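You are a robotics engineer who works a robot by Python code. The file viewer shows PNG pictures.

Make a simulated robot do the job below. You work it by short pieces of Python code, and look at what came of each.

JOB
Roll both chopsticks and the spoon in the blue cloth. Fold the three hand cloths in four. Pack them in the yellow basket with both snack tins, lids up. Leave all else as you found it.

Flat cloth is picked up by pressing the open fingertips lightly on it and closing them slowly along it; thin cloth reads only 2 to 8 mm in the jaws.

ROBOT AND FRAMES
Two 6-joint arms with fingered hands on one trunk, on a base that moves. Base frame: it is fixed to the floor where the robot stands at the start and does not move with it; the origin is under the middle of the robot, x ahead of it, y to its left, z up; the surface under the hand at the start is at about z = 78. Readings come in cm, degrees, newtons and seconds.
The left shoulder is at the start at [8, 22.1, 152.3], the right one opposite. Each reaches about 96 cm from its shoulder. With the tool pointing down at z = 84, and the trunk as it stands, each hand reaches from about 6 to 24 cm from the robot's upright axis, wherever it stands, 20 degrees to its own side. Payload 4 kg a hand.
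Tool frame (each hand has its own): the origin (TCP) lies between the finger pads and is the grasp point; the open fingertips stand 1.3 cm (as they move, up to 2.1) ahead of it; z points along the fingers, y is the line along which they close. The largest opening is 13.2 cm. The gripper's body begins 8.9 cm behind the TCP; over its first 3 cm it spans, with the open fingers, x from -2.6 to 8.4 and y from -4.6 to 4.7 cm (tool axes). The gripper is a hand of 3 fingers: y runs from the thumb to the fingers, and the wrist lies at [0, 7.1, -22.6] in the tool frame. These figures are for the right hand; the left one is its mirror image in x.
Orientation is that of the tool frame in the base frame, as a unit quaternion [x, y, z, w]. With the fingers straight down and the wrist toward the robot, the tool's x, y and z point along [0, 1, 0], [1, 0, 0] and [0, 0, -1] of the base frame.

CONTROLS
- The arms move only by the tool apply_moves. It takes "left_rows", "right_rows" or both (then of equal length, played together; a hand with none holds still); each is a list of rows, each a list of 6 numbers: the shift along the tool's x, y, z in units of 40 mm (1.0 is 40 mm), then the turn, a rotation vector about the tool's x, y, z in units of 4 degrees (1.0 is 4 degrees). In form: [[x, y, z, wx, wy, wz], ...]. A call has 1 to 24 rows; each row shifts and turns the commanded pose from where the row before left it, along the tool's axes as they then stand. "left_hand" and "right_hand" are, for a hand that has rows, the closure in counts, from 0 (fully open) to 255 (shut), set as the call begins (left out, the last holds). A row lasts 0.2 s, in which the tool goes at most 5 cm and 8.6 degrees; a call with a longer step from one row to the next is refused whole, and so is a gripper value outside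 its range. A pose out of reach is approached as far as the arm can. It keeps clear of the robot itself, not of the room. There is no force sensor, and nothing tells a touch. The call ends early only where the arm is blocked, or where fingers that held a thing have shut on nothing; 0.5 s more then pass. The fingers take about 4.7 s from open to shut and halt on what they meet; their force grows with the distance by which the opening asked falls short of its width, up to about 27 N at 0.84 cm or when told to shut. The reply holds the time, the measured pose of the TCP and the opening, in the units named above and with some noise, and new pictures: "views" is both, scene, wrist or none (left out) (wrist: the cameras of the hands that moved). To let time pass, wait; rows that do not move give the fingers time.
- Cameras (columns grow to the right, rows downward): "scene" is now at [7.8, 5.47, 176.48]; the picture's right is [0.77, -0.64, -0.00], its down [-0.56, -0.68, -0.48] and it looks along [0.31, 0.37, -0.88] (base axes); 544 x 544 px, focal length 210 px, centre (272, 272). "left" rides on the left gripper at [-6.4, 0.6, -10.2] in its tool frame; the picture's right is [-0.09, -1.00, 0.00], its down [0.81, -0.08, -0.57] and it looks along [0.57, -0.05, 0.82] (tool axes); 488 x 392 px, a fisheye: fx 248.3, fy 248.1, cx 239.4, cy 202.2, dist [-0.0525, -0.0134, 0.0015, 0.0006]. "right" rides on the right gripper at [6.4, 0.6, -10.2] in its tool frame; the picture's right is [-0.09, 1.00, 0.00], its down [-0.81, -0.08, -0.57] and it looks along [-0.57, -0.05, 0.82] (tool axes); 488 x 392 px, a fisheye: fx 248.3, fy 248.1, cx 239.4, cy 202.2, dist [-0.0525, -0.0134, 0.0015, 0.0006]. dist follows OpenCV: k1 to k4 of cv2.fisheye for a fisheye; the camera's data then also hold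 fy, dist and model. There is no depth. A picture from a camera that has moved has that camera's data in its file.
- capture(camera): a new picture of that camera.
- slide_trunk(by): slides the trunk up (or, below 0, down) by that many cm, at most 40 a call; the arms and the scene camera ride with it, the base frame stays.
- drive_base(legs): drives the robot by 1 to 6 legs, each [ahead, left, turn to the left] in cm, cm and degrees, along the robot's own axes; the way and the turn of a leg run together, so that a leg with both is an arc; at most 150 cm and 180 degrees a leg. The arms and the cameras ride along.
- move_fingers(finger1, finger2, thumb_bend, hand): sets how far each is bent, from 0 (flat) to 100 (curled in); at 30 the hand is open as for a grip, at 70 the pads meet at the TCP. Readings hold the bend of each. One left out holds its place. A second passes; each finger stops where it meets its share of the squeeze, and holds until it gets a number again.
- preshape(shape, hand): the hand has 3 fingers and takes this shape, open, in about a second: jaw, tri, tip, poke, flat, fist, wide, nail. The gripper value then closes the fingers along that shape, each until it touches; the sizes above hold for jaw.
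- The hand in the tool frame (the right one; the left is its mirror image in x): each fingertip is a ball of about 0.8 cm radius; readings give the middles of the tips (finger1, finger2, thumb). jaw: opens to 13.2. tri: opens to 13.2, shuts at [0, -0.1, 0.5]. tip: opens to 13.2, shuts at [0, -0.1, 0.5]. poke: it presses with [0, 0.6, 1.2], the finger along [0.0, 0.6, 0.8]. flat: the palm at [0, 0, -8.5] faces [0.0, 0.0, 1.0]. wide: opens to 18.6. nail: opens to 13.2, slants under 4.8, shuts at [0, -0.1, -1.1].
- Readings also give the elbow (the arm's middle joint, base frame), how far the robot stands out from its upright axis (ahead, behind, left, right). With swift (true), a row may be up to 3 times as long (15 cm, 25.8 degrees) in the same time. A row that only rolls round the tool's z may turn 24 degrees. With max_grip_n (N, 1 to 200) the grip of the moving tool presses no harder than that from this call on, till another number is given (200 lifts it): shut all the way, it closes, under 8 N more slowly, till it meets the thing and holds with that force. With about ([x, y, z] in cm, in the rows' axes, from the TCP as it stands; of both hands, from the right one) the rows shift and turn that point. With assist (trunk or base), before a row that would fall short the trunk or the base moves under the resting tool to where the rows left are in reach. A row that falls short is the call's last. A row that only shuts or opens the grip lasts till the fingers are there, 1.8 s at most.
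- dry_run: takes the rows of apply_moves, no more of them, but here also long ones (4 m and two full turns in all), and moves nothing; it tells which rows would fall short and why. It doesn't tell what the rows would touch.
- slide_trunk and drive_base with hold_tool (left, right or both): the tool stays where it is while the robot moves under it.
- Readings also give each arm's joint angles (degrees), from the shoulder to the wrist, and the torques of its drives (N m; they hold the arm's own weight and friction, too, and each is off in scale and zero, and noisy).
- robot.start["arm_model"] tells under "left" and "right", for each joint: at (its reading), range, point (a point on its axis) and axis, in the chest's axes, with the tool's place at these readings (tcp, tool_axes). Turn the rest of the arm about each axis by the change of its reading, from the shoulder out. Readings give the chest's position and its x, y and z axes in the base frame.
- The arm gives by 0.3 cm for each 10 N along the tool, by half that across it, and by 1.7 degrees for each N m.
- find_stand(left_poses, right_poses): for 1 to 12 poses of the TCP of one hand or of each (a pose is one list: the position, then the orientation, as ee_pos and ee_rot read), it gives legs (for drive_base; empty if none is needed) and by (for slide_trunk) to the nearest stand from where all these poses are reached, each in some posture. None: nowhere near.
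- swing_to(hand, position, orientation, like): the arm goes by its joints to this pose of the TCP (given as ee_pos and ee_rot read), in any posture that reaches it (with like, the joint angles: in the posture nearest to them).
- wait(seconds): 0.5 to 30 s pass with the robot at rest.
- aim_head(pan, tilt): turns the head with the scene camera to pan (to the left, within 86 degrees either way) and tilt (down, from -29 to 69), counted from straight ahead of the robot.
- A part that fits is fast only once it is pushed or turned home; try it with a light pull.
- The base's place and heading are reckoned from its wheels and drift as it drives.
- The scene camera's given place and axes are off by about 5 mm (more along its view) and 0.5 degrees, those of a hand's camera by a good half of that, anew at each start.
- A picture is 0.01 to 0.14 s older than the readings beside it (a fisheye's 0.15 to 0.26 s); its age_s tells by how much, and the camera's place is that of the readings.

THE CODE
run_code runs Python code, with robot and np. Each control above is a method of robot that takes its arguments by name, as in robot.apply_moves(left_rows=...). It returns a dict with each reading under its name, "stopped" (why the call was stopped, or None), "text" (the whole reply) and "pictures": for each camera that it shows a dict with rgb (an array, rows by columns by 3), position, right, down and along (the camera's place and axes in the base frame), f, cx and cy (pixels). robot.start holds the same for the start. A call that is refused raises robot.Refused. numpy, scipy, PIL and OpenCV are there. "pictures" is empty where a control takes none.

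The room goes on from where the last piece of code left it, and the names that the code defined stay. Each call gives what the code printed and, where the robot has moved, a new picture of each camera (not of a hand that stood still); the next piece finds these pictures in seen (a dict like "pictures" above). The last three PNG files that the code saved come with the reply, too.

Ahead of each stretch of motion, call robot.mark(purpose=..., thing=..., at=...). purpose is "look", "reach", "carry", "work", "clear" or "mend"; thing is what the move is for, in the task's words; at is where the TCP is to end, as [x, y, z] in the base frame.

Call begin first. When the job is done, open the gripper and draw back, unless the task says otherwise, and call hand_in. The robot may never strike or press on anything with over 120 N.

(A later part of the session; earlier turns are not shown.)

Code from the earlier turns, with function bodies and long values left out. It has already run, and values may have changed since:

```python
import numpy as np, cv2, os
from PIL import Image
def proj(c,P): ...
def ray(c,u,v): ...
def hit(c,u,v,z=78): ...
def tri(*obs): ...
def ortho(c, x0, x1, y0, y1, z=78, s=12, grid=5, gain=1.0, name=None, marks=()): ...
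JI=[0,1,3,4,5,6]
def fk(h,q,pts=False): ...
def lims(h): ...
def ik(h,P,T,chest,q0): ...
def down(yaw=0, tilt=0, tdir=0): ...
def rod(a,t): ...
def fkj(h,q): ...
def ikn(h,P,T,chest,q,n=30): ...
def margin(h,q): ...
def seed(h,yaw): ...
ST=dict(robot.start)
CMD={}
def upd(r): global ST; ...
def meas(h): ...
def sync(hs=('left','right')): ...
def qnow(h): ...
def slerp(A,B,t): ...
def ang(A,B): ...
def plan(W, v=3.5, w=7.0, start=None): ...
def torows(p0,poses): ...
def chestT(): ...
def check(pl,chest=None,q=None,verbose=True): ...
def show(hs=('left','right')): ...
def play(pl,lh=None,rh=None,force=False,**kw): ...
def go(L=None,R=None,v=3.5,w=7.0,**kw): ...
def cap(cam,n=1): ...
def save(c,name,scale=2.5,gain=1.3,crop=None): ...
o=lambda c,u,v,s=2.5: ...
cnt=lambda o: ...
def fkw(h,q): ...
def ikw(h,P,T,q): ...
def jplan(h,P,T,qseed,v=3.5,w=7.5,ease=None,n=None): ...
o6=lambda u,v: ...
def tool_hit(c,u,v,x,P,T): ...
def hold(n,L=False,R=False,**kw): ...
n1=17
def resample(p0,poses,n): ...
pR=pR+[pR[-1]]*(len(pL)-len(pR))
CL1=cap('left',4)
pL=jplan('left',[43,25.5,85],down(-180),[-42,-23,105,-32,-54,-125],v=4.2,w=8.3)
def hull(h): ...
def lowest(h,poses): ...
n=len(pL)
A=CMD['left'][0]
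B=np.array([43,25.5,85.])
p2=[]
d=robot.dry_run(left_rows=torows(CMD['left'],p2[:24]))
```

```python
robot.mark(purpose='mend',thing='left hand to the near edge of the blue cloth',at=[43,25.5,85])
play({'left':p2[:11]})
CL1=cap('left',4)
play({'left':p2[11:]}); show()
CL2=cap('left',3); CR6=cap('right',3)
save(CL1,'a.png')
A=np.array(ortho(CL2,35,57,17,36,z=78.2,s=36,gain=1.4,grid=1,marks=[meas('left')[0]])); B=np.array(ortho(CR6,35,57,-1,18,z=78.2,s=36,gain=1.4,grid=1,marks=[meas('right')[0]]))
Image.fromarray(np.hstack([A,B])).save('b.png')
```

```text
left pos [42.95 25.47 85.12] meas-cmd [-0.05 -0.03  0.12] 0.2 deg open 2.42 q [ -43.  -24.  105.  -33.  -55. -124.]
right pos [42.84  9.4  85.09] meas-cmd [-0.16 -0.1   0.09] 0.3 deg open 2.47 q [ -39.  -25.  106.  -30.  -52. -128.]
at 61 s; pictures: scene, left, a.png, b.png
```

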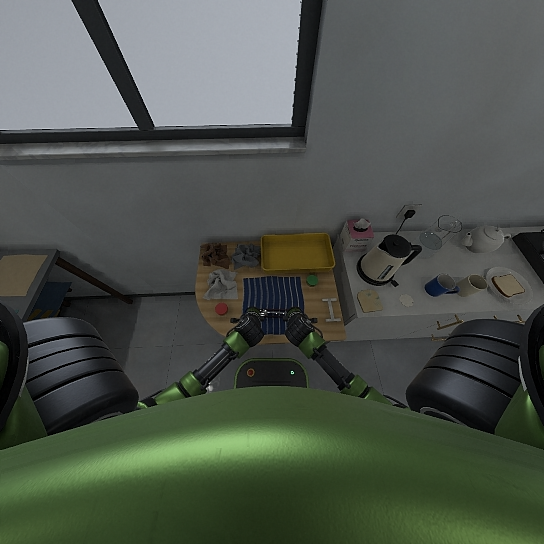

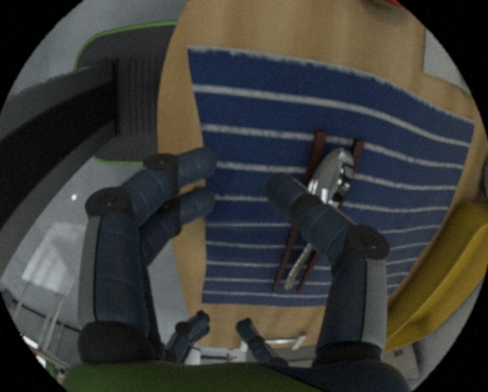

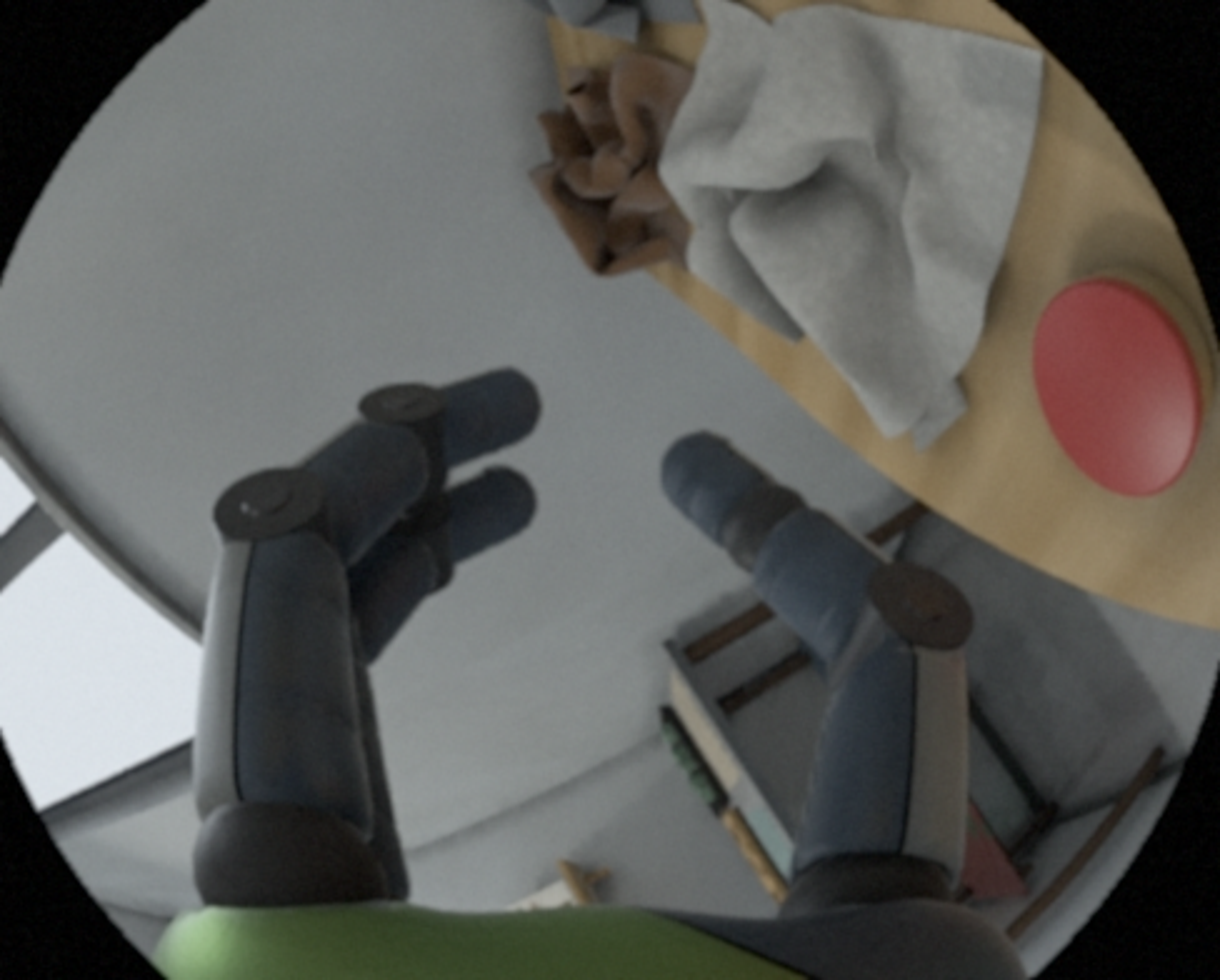

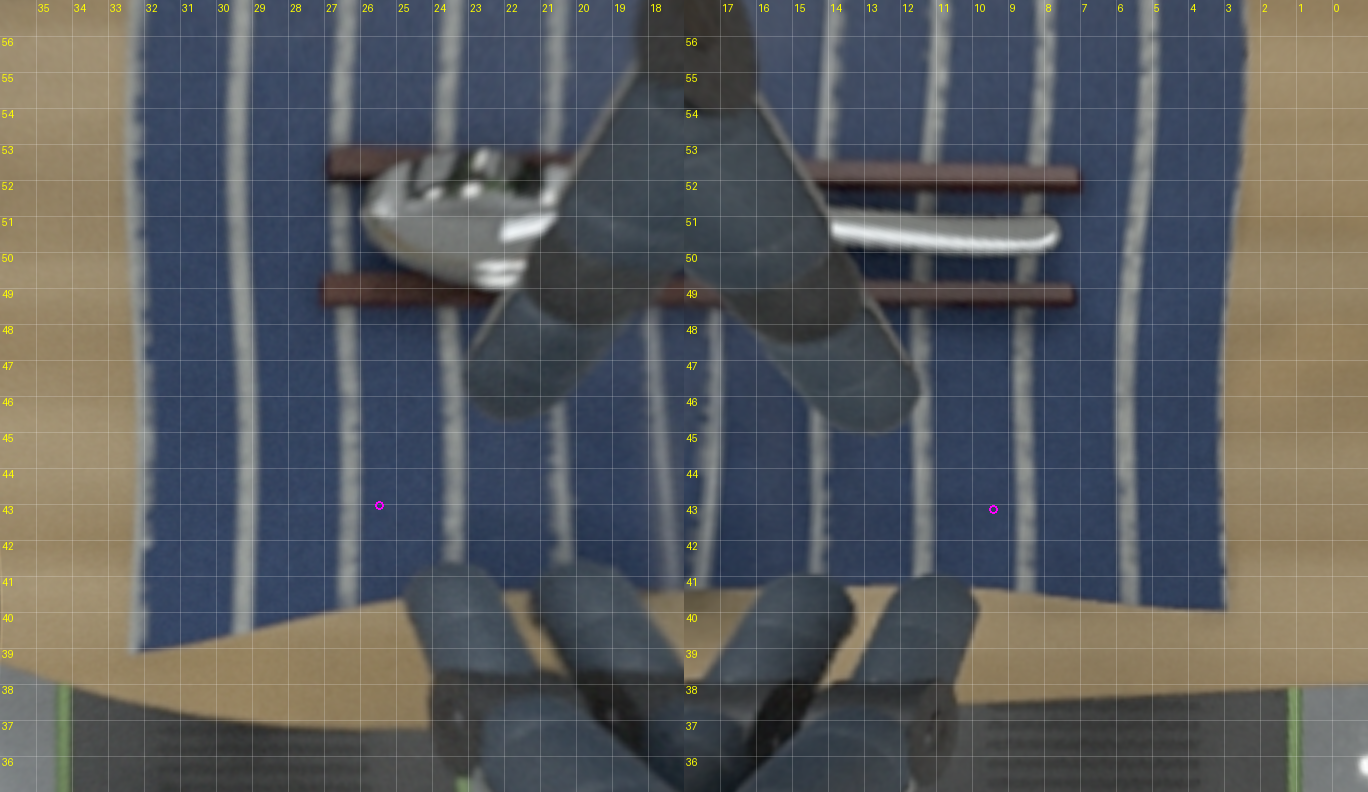

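```python
def tq(): print('  torques L',np.array(ST['left_joint torques'])[JI],'R',np.array(ST['right_joint torques'])[JI])
robot.mark(purpose='reach',thing='near edge of the blue cloth',at=[42.8,25.5,79.3])
go(L=[([42.6,25.5,80.3],None),([42.6,25.5,79.25],None)],R=[([43.0,9.5,80.3],None),([43.0,9.5,79.25],None)],v=[1.7,.55]); show(); tq()
print(ST['left_fingertips'],ST['right_fingertips'])
robot.mark(purpose='work',thing='pinch the near edge of the blue cloth',at=[43.9,25.5,79.3])
go(L=[(CMD['left'][0]+[1.1,0,0],None)],R=[(CMD['right'][0]+[1.1,0,0],None)],v=.28,lh=255,rh=255,max_grip_n=16); show(); tq()
print(ST['left_fingertips'],ST['right_fingertips'])
def both(name='a.png',crop=(100,60,390,300),scale=2.6,n=2,gain=1.5):
    out=[]; cs={}
    for h in ('left','right'):
        cs[h]=cap(h,n); im=cs[h]['rgb']
        if crop: im=im[crop[1]:crop[3],crop[0]:crop[2]]
        out.append((255*(np.clip(im,0,255)/255)**(1/gain)).astype(np.uint8))
    im=np.hstack(out); Image.fromarray(im).resize((int(im.shape[1]*scale),int(im.shape[0]*scale)),Image.BICUBIC).save(name); return cs
cs=both()
```

```text
left pos [42.57 25.43 79.52] meas-cmd [-0.03 -0.07  0.27] 0.4 deg open 2.42 q [ -44.  -21.   94.  -37.  -48. -116.]
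right pos [42.85  9.43 79.48] meas-cmd [-0.15 -0.07  0.23] 0.4 deg open 2.52 q [ -39.  -22.   94.  -35.  -45. -122.]
  torques L [-0.71  0.99  5.49 -0.05  0.42  0.28] R [ 0.73  0.56  4.54 -0.2  -0.08  0.21]
[[-1.24, 2.04, 0.5], [1.21, 2.0, 0.48], [0.05, -2.1, 0.37]] [[1.15, 2.11, 0.51], [-1.16, 1.96, 0.48], [0.02, -2.04, 0.37]]
left pos [43.78 25.36 79.6 ] meas-cmd [ 0.08 -0.14  0.35] 0.5 deg open 0.0 q [ -42.  -20.   93.  -36.  -47. -119.]
right pos [43.91  9.42 79.46] meas-cmd [-0.19 -0.08  0.21] 0.3 deg open 0.0 q [ -38.  -21.   94.  -34.  -44. -124.]
  torques L [-0.09 -0.21  4.9   0.23  0.24  0.12] R [ 0.33  0.78  4.54 -0.22 -0.26  0.11]
[[-1.14, 0.58, 0.56], [1.17, 0.49, 0.56], [0.02, -0.63, 0.45]] [[1.16, 0.6, 0.51], [-1.2, 0.47, 0.42], [0.02, -0.77, 0.41]]
at 64 s; pictures: scene, right, left, a.png
```

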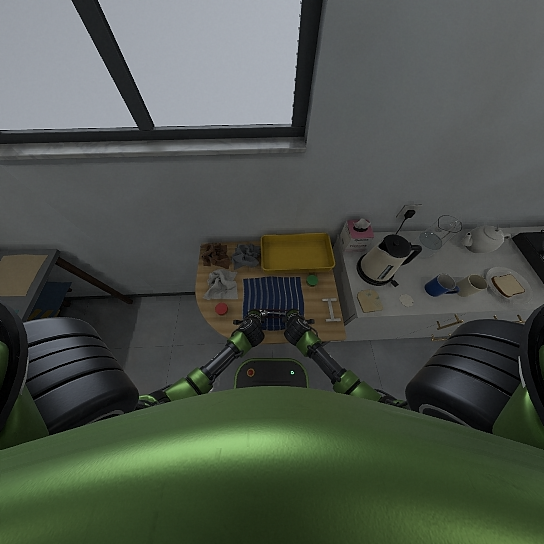

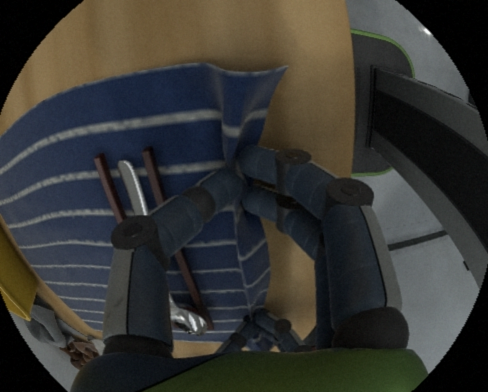

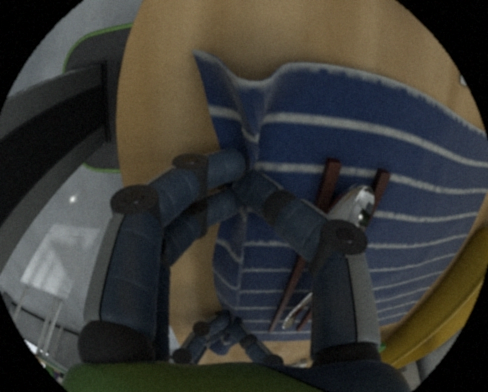

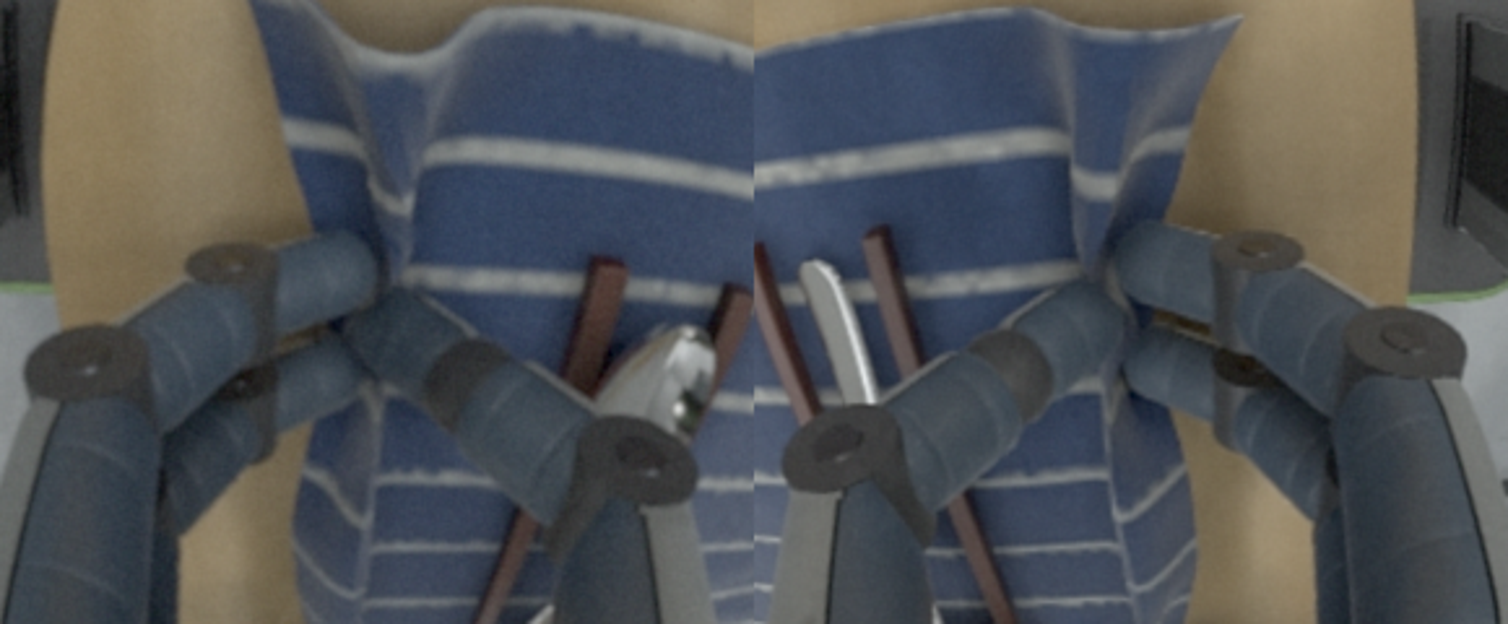

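```python
def sym(wps,yl,yr):
    L=[([x,yl,z],down(180,t,0)) for x,z,t in wps]; R=[([x+.2,yr,z],down(180,t,0)) for x,z,t in wps]; return dict(L=L,R=R)
robot.mark(purpose='work',thing='turn the blue cloth edge over the cutlery',at=[53.2,25.5,81.4])
go(**sym([(44.2,81.0,4),(45.8,82.6,10),(47.6,83.3,16)],25.5,9.5),v=1.0); show()
print(ST['left_fingertips'],ST['right_fingertips'])
cs=both(crop=None,scale=1.6)
```

```text
left pos [47.63 25.44 83.39] meas-cmd [ 0.03 -0.06  0.09] 0.1 deg open 0.0 q [ -29.  -10.   93.  -13.  -63. -147.]
right pos [47.67  9.44 83.32] meas-cmd [-0.13 -0.06  0.02] 0.3 deg open 0.0 q [ -26.  -11.   94.  -11.  -62. -151.]
[[-1.21, 0.39, 0.52], [1.18, 0.49, 0.52], [0.02, -0.63, 0.45]] [[1.15, 0.41, 0.49], [-1.23, 0.44, 0.67], [0.03, -0.61, 0.39]]
at 66 s; pictures: scene, right, left, a.png
```

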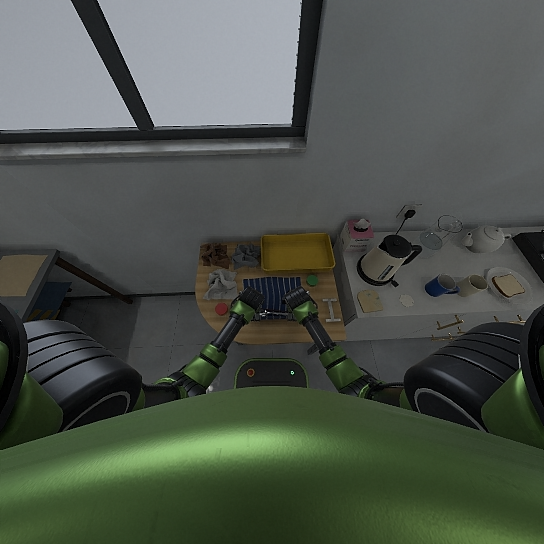

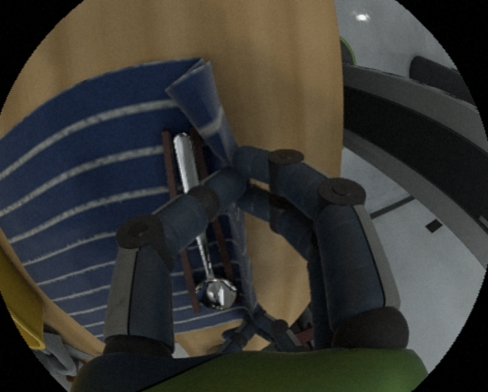

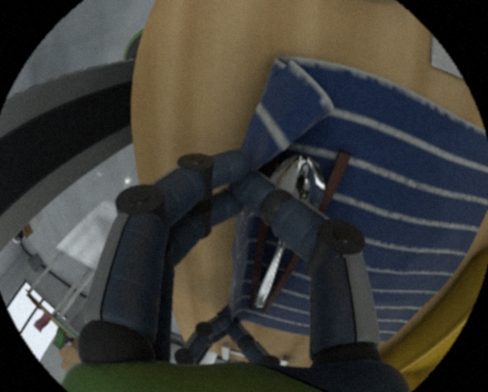

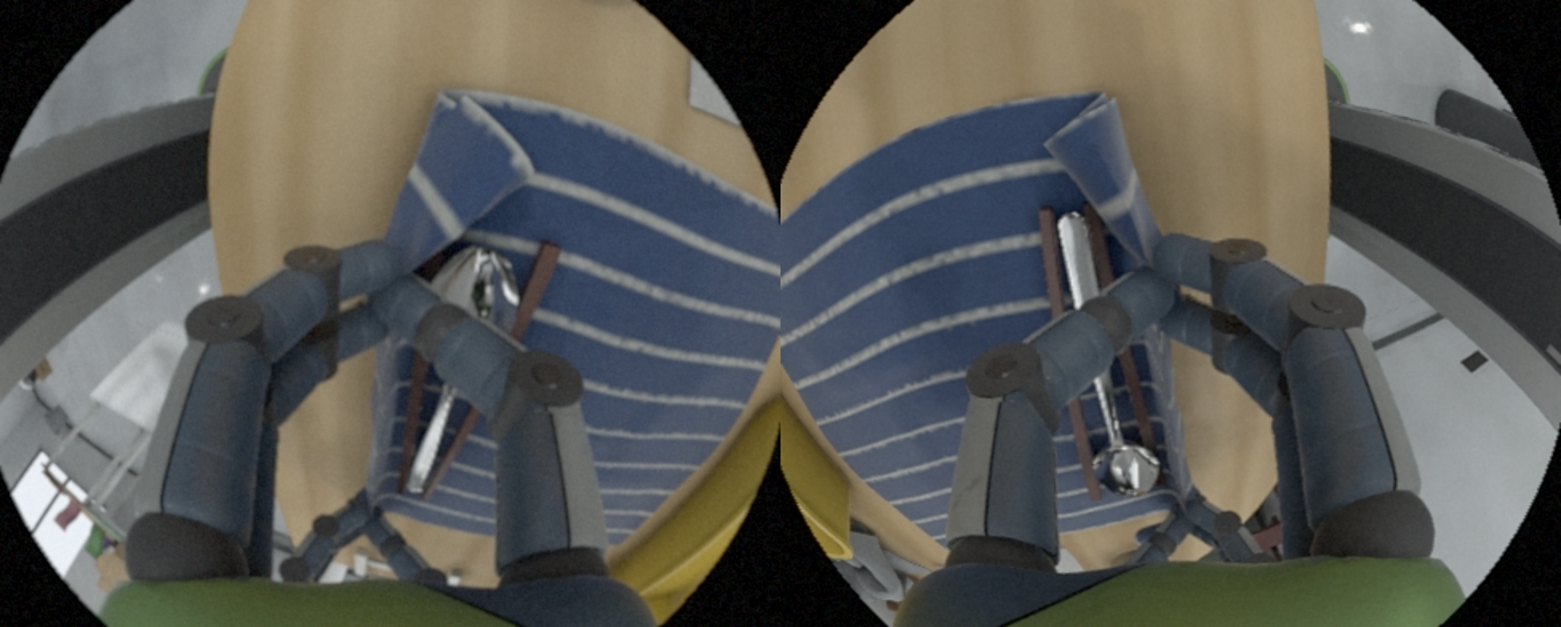

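```python
go(**sym([(50.2,83.1,23),(52.3,82.2,30),(53.6,81.0,35)],25.5,9.5),v=1.1); show()
cs=both(crop=None,scale=1.6)
```

```text
left pos [53.59 25.46 81.15] meas-cmd [-0.01 -0.04  0.15] 0.2 deg open 0.0 q [ -20.   11.   64.   -2.  -70. -159.]
right pos [53.63  9.48 81.01] meas-cmd [-0.17 -0.02  0.01] 0.3 deg open 0.0 q [ -18.   11.   64.   -2.  -70. -162.]
at 69 s; pictures: scene, right, left, a.png
```

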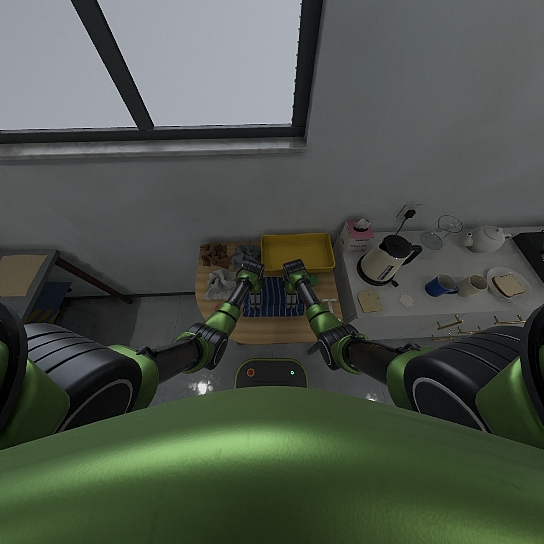

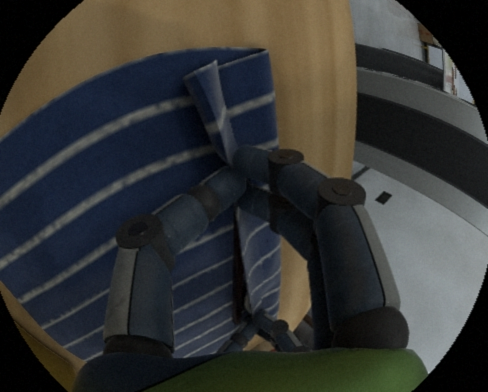

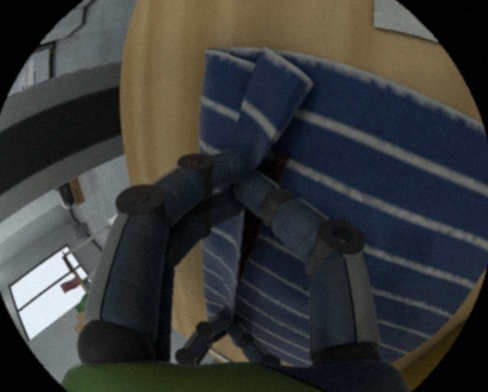

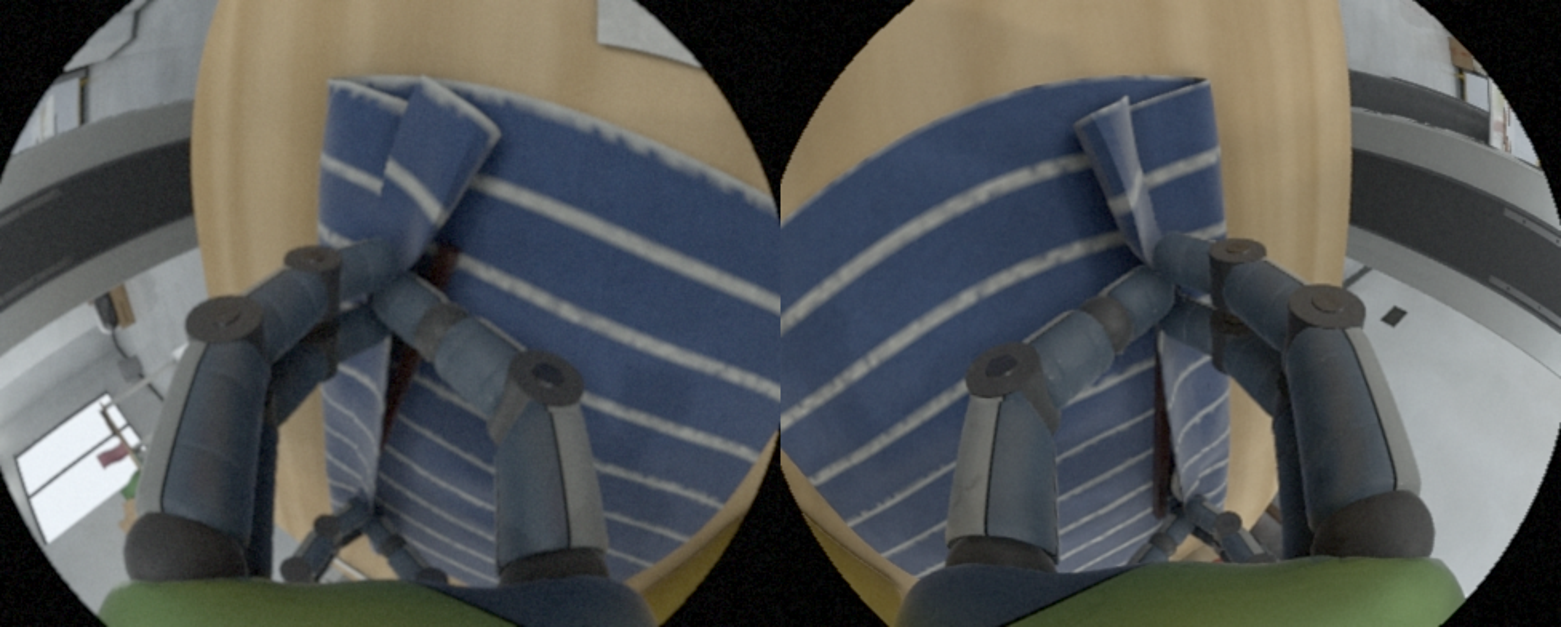

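```python
robot.mark(purpose='clear',thing='blue cloth flap',at=[58,25.5,83])
go(**sym([(54.3,80.8,35)],25.5,9.5),v=.5)
hold(1,L=True,R=True,lh=cnt(1.8),rh=cnt(1.8))
go(**sym([(57.3,81.0,28),(59.5,83,18)],25.5,9.5),v=1.2,lh=cnt(2.8),rh=cnt(2.8))
robot.mark(purpose='reach',thing='far edge of the blue cloth',at=[66,25.5,79.3])
pl=plan({'left':sym([(64.5,85,0)],25.5,9.5)['L'],'right':sym([(64.5,85,0)],25.5,9.5)['R']},v=2,w=6); check(pl); play(pl); show()
cs=both(crop=None,scale=1.6)
def orth2(cs,x0,x1,y0,y1,ym,z=78.3,s=30,grid=2,name='b.png',gain=1.5):
    A=np.array(ortho(cs['left'],x0,x1,ym,y1,z=z,s=s,gain=gain,grid=grid,marks=[meas('left')[0]])); B=np.array(ortho(cs['right'],x0,x1,y0,ym,z=z,s=s,gain=gain,grid=grid,marks=[meas('right')[0]]))
    Image.fromarray(np.hstack([A,B])).save(name)
orth2(cs,42,76,-2,38,17.5)
```

```text
check left 3 rows; margins [ 86.  71.  68. 145.  59.  17.] err 0.00 max dq 5 end q [ -21.    5.   79.  -19.  -47. -150.]
 check right 3 rows; margins [ 87.  71.  68. 147.  59.  15.] err 0.00 max dq 5 end q [ -20.    5.   79.  -17.  -46. -153.]
left pos [64.52 25.47 85.16] meas-cmd [ 0.02 -0.03  0.16] 0.2 deg open 2.74 q [ -22.    4.   80.  -19.  -47. -150.]
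right pos [64.57  9.57 85.05] meas-cmd [-0.13  0.07  0.05] 0.3 deg open 2.88 q [ -20.    4.   80.  -17.  -47. -153.]
at 75 s; pictures: scene, right, left, a.png, b.png
```

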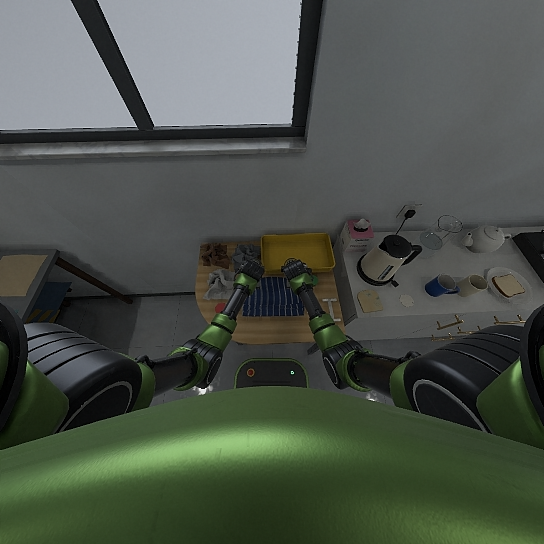

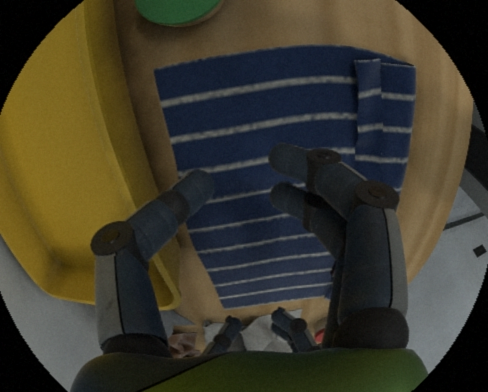

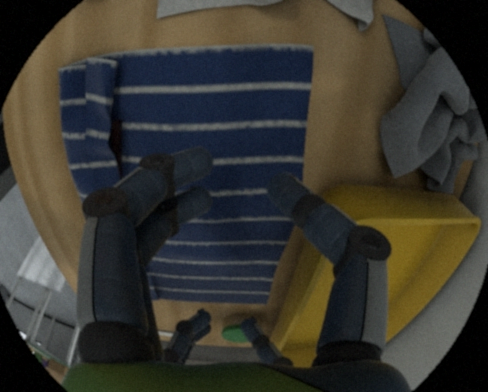

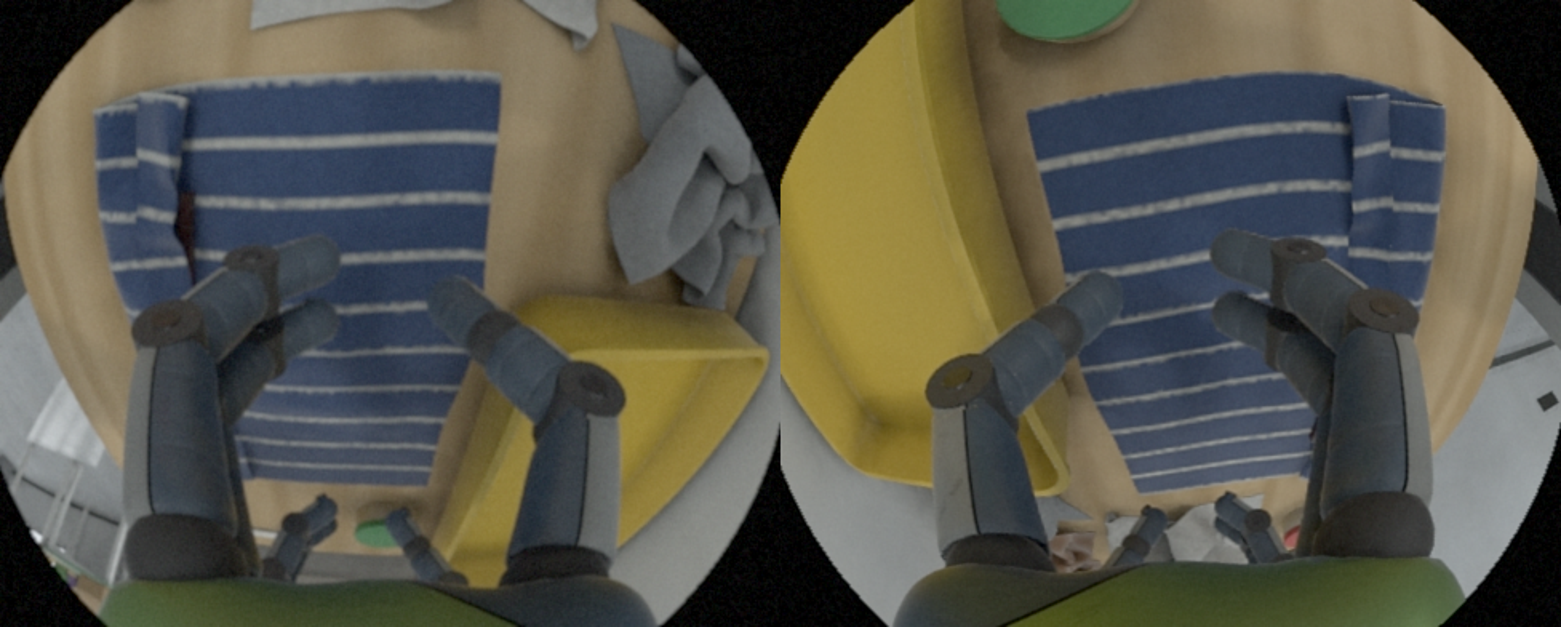

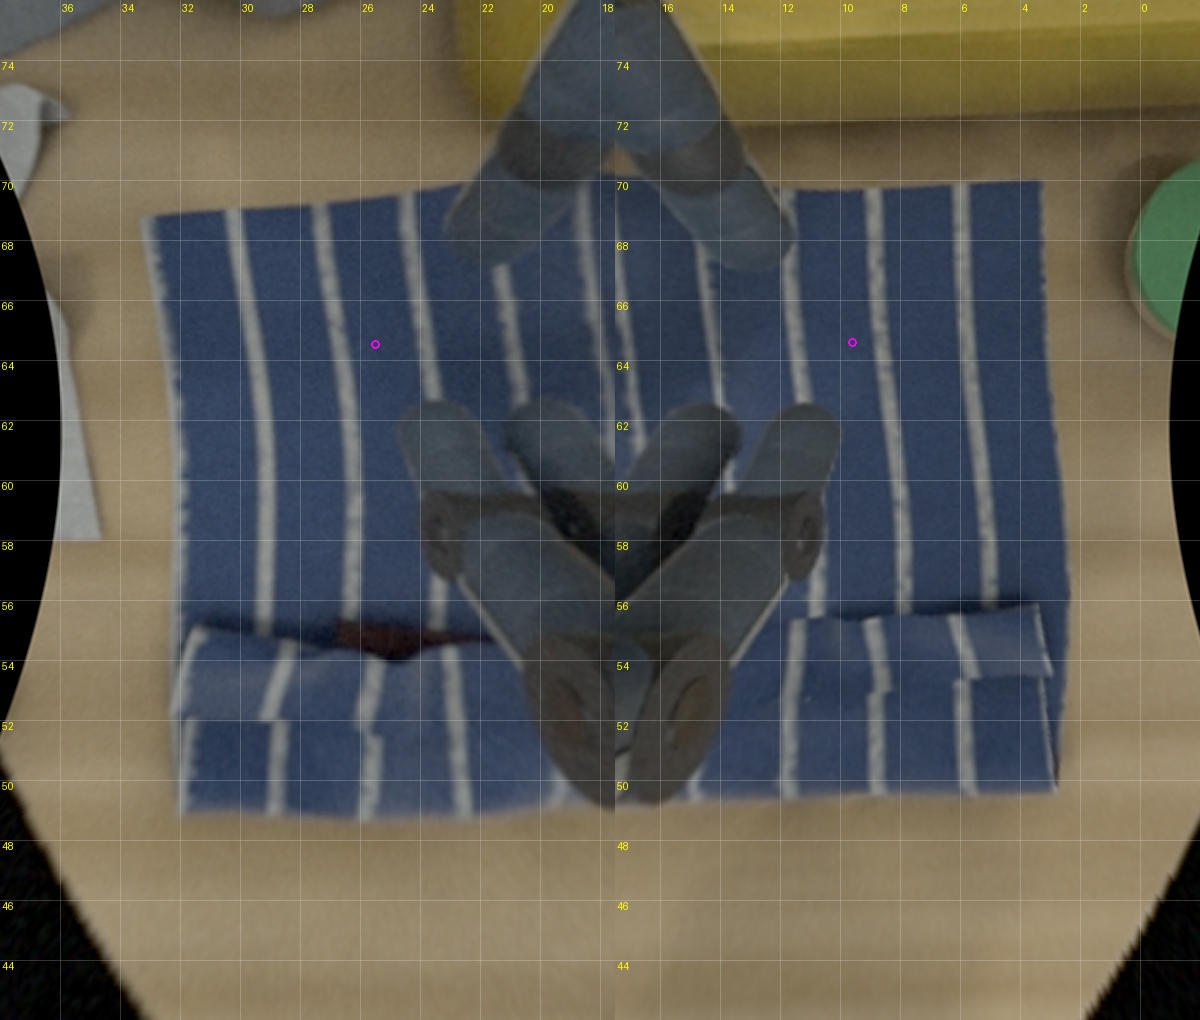

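```python
hd=lambda a: np.array([np.cos(np.radians(a)),np.sin(np.radians(a)),0.])
ortho(cs['right'],62,80,-6,16,z=83.7,s=40,gain=1.5,grid=1,name='a.png')
yR,yL=130,-130
PR=np.array([68.45,3.8,79.25])+2.1*hd(yR); PL=np.array([68.1,32.5,79.25])+2.1*hd(yL)
print(PR,PL)
W={'left':[(PL+[0,0,2.5],down(yL)),(PL,None)],'right':[(PR+[-.3,0,2.5],down(yR)),(PR,None)]}
pl=plan(W,v=[2,1]); check(pl)
arc=[(-1.5,2.8),(-5,5.8),(-11,7.8),(-17,6.8),(-22,3.8),(-24,1.0)]
W2={'left':W['left']+[(PL+[a,-.5,b],None) for a,b in arc],'right':W['right']+[(PR+[a,.5,b],None) for a,b in arc]}
pl2=plan(W2,v=4.5,w=8.5); check(pl2)
d=robot.dry_run(left_rows=torows(CMD['left'],pl2['left']),right_rows=torows(CMD['right'],pl2['right'])); print(d['text'][:400])
```

```text
[67.10014602  5.40869333 79.25      ] [66.75014602 30.89130667 79.25      ]
 check left 11 rows; margins [ 86.  71.  51. 121.  50.  30.] err 0.00 max dq 8 end q [-19.  16.  53. -43. -61. -92.]
 check right 11 rows; margins [ 87.  71.  49. 120.  50.  28.] err 0.00 max dq 9 end q [-19.  17.  51. -44. -61. -92.]
 check left 17 rows; margins [ 68.  48.  49. 121.  34.  33.] err 0.01 max dq 12 end q [-39. -18.  93. -41. -78. -80.]
 check right 17 rows; margins [ 68.  48.  49. 120.  34.  31.] err 0.01 max dq 12 end q [-39. -18.  92. -41. -78. -81.]
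every row is in reach
left fingertips at the last pose, as now bent (base frame): [[40.4, 29.4, 79.8], [42.3, 27.9, 79.8], [44.2, 32.1, 79.9]]
right fingertips at the last pose, as now bent (base frame): [[40.6, 6.8, 79.8], [42.5, 8.3, 79.8], [44.4, 4.1, 79.9]]
at 75 s; pictures: scene, a.png
```

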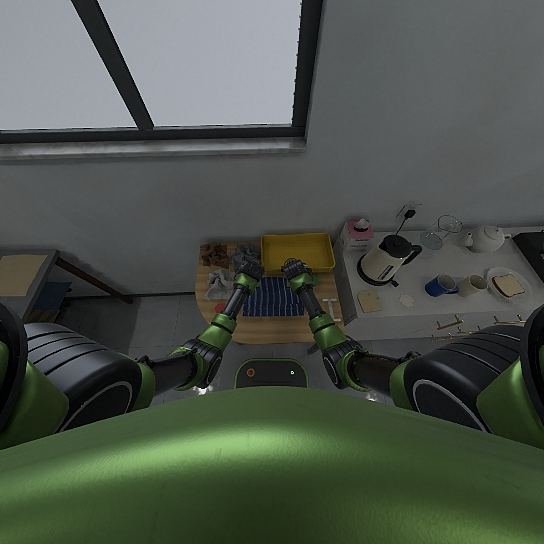

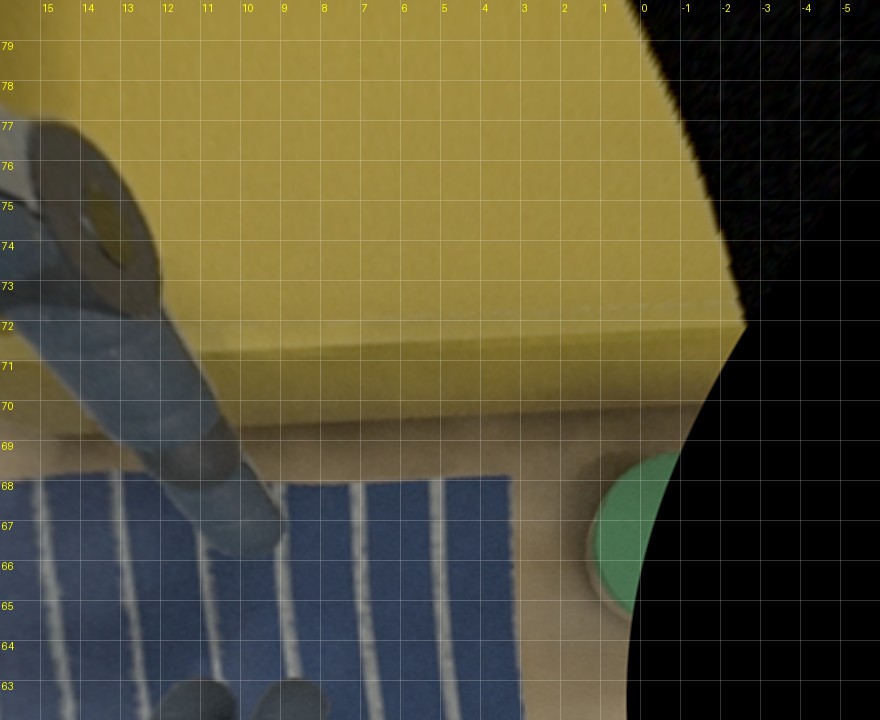

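```python
robot.mark(purpose='reach',thing='far corners of the blue cloth',at=[float(x) for x in PR])
go(L=[(PL+[0,0,2.0],down(yL)),(PL+[0,0,.8],None),(PL,None)],R=[(PR+[0,0,2.0],down(yR)),(PR+[.1,0,.8],None),(PR+[.1,0,0],None)],v=[2,1.2,.5],lh=cnt(2.6),rh=cnt(2.6)); show()
robot.mark(purpose='work',thing='wrap the blue cloth round the cutlery',at=[44,6.4,80.5])
go(L=[(CMD['left'][0]+1.15*hd(yL),None)],R=[(CMD['right'][0]+1.15*hd(yR),None)],v=.29,lh=255,rh=255,max_grip_n=16); show()
print(ST['left_fingertips'],ST['right_fingertips'])
QL,QR=CMD['left'][0].copy(),CMD['right'][0].copy()
go(L=[(QL+[-.6,0,1.6],None),(QL+[-3,.2,4.6],None),(QL+[-8,.3,7],None)],R=[(QR+[-.6,0,1.6],None),(QR+[-3,-.2,4.6],None),(QR+[-8,-.3,7],None)],v=[.8,1.3,1.8]); show()
cs=both(crop=None,scale=1.6)
```

```text
left pos [66.78 30.89 79.53] meas-cmd [ 0.03 -0.    0.28] 0.3 deg open 2.59 q [-19.  15.  55. -43. -62. -92.]
right pos [67.14  5.4  79.49] meas-cmd [-0.06 -0.01  0.24] 0.4 deg open 2.59 q [-19.  16.  54. -43. -61. -93.]
left pos [66.08 29.9  79.53] meas-cmd [ 0.07 -0.11  0.28] 0.3 deg open 0.0 q [-21.  15.  56. -43. -63. -91.]
right pos [66.37  6.39 79.5 ] meas-cmd [-0.09  0.1   0.25] 0.4 deg open 0.0 q [-21.  16.  55. -43. -62. -92.]
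[[-1.21, 0.78, 0.5], [1.15, 0.65, 0.55], [0.0, -0.53, 0.41]] [[1.22, 0.78, 0.47], [-1.18, 0.55, 0.58], [0.02, -0.69, 0.36]]
left pos [58.02 30.3  86.38] meas-cmd [ 0.01 -0.01  0.13] 0.3 deg open 0.0 q [ -25.   -2.   88.  -39.  -78. -100.]
right pos [58.31  6.02 86.31] meas-cmd [-0.15  0.03  0.06] 0.4 deg open 0.0 q [ -24.   -1.   88.  -39.  -77. -100.]
at 82 s; pictures: scene, right, left, a.png
```

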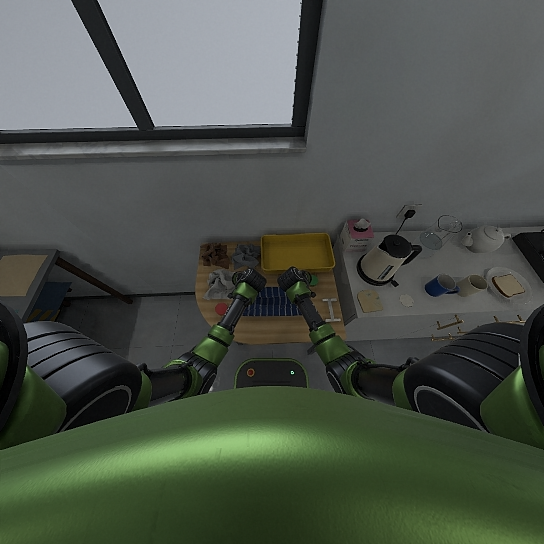

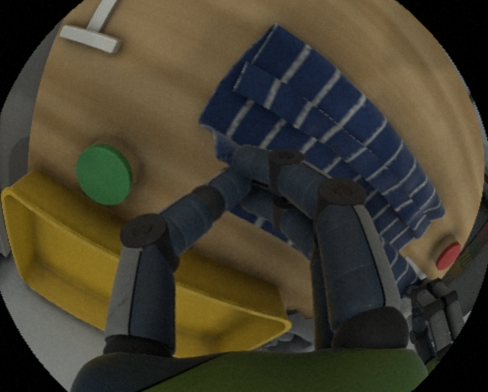

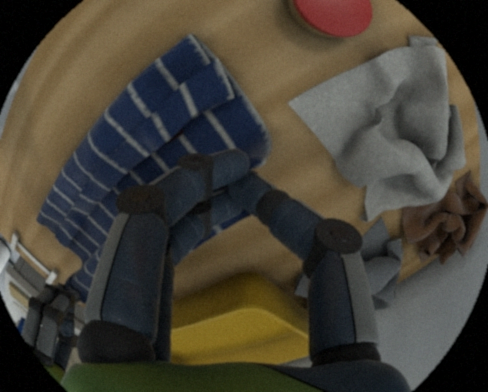

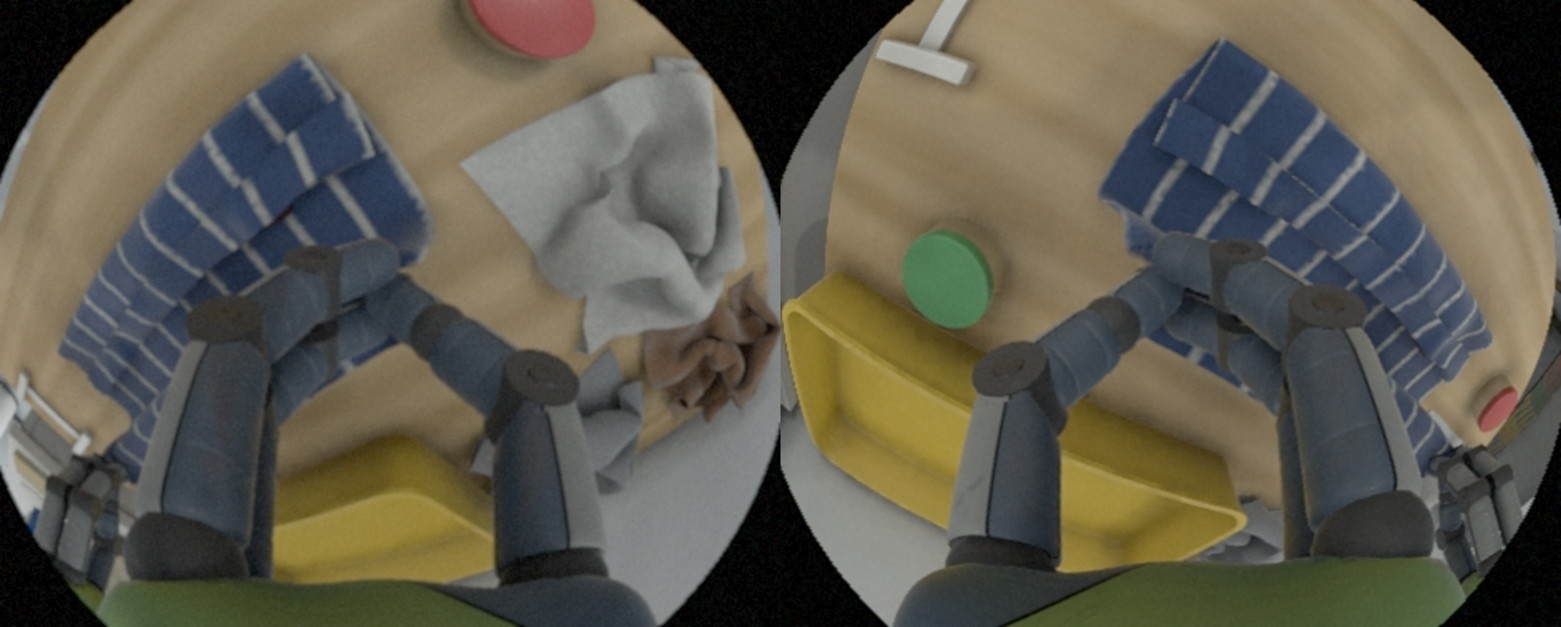

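```python
c=cap('scene',6); save(c,'a.png',scale=9,crop=(215,255,335,345),gain=1.8)
cs=both('b.png',crop=(0,100,488,392),scale=1.6,n=4,gain=2.0)
```

```text
at 86 s; pictures: a.png, b.png
```

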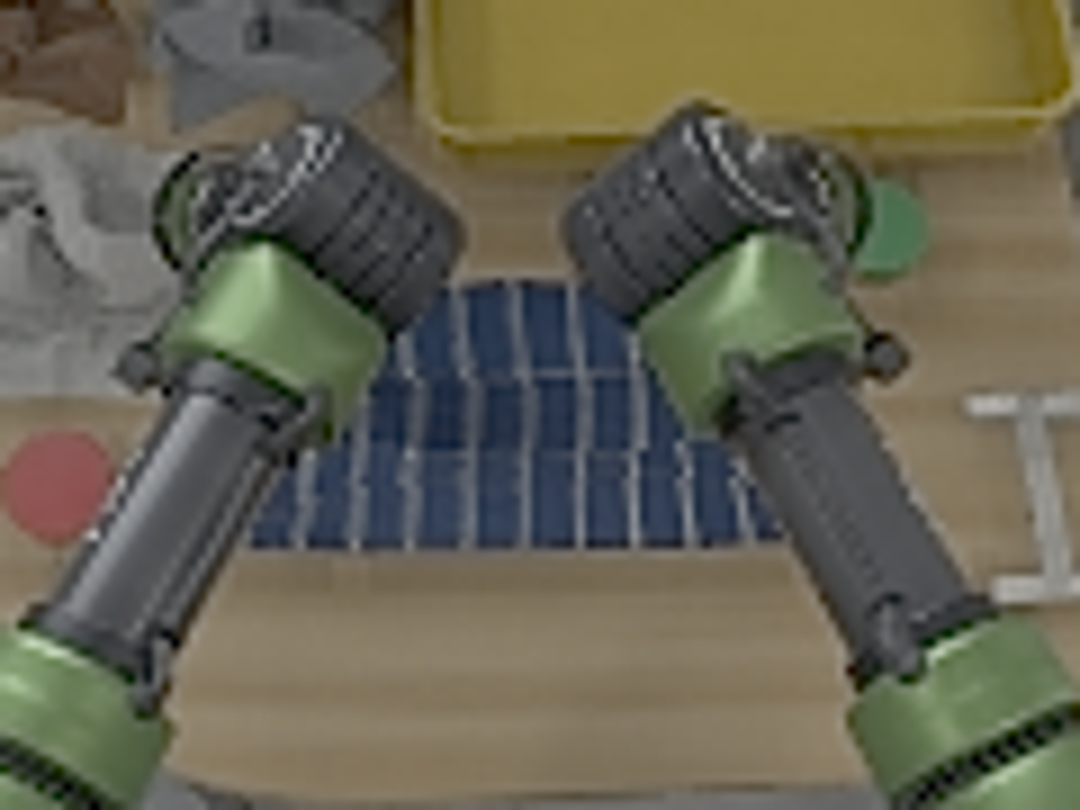

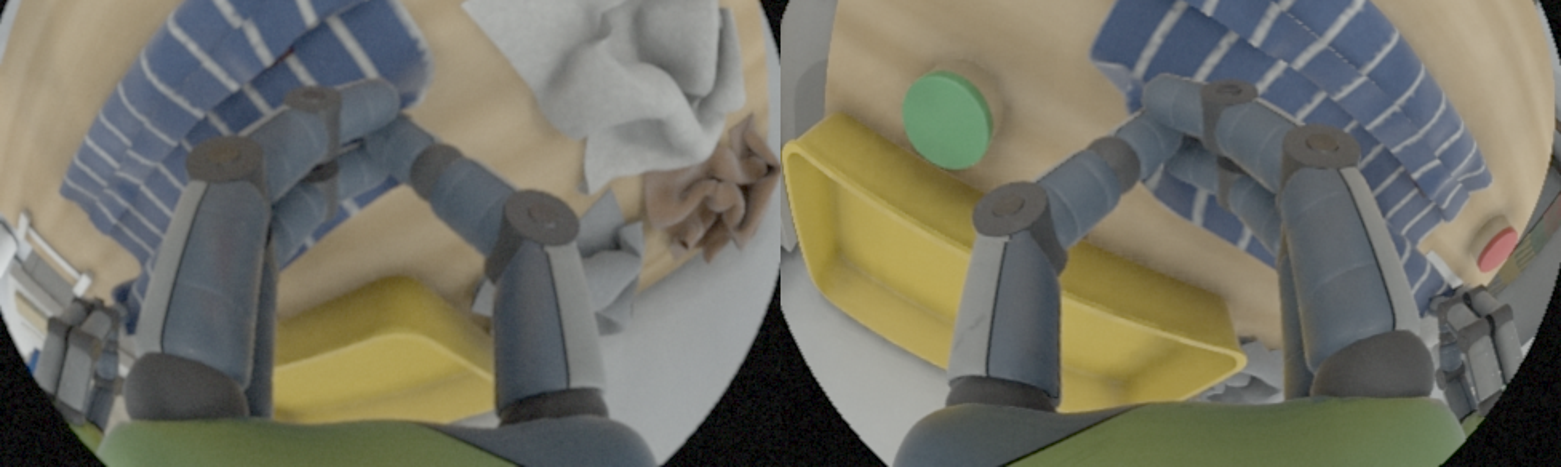

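```python
def two(wps,yl,yr,TL=None,TR=None): return dict(L=[([x-.1,yl,z],TL) for x,z in wps],R=[([x+.15,yr,z],TR) for x,z in wps])
go(**two([(53.5,86.6),(49,85),(46,82.6),(44.8,81)],30.0,5.9),v=[2,2,1.5,.9]); show()
cs=both(crop=None,scale=1.6,gain=1.8)
c=cap('scene',6); ortho(c,35,75,-6,42,s=22,gain=1.8,name='b.png',z=79)
```

```text
left pos [44.73 29.94 81.17] meas-cmd [ 0.03 -0.06  0.17] 0.3 deg open 0.0 q [-38. -16.  93. -41. -79. -83.]
right pos [44.8   5.86 81.09] meas-cmd [-0.15 -0.04  0.09] 0.4 deg open 0.0 q [-37. -16.  93. -41. -78. -84.]
at 93 s; pictures: scene, right, left, a.png, b.png
```

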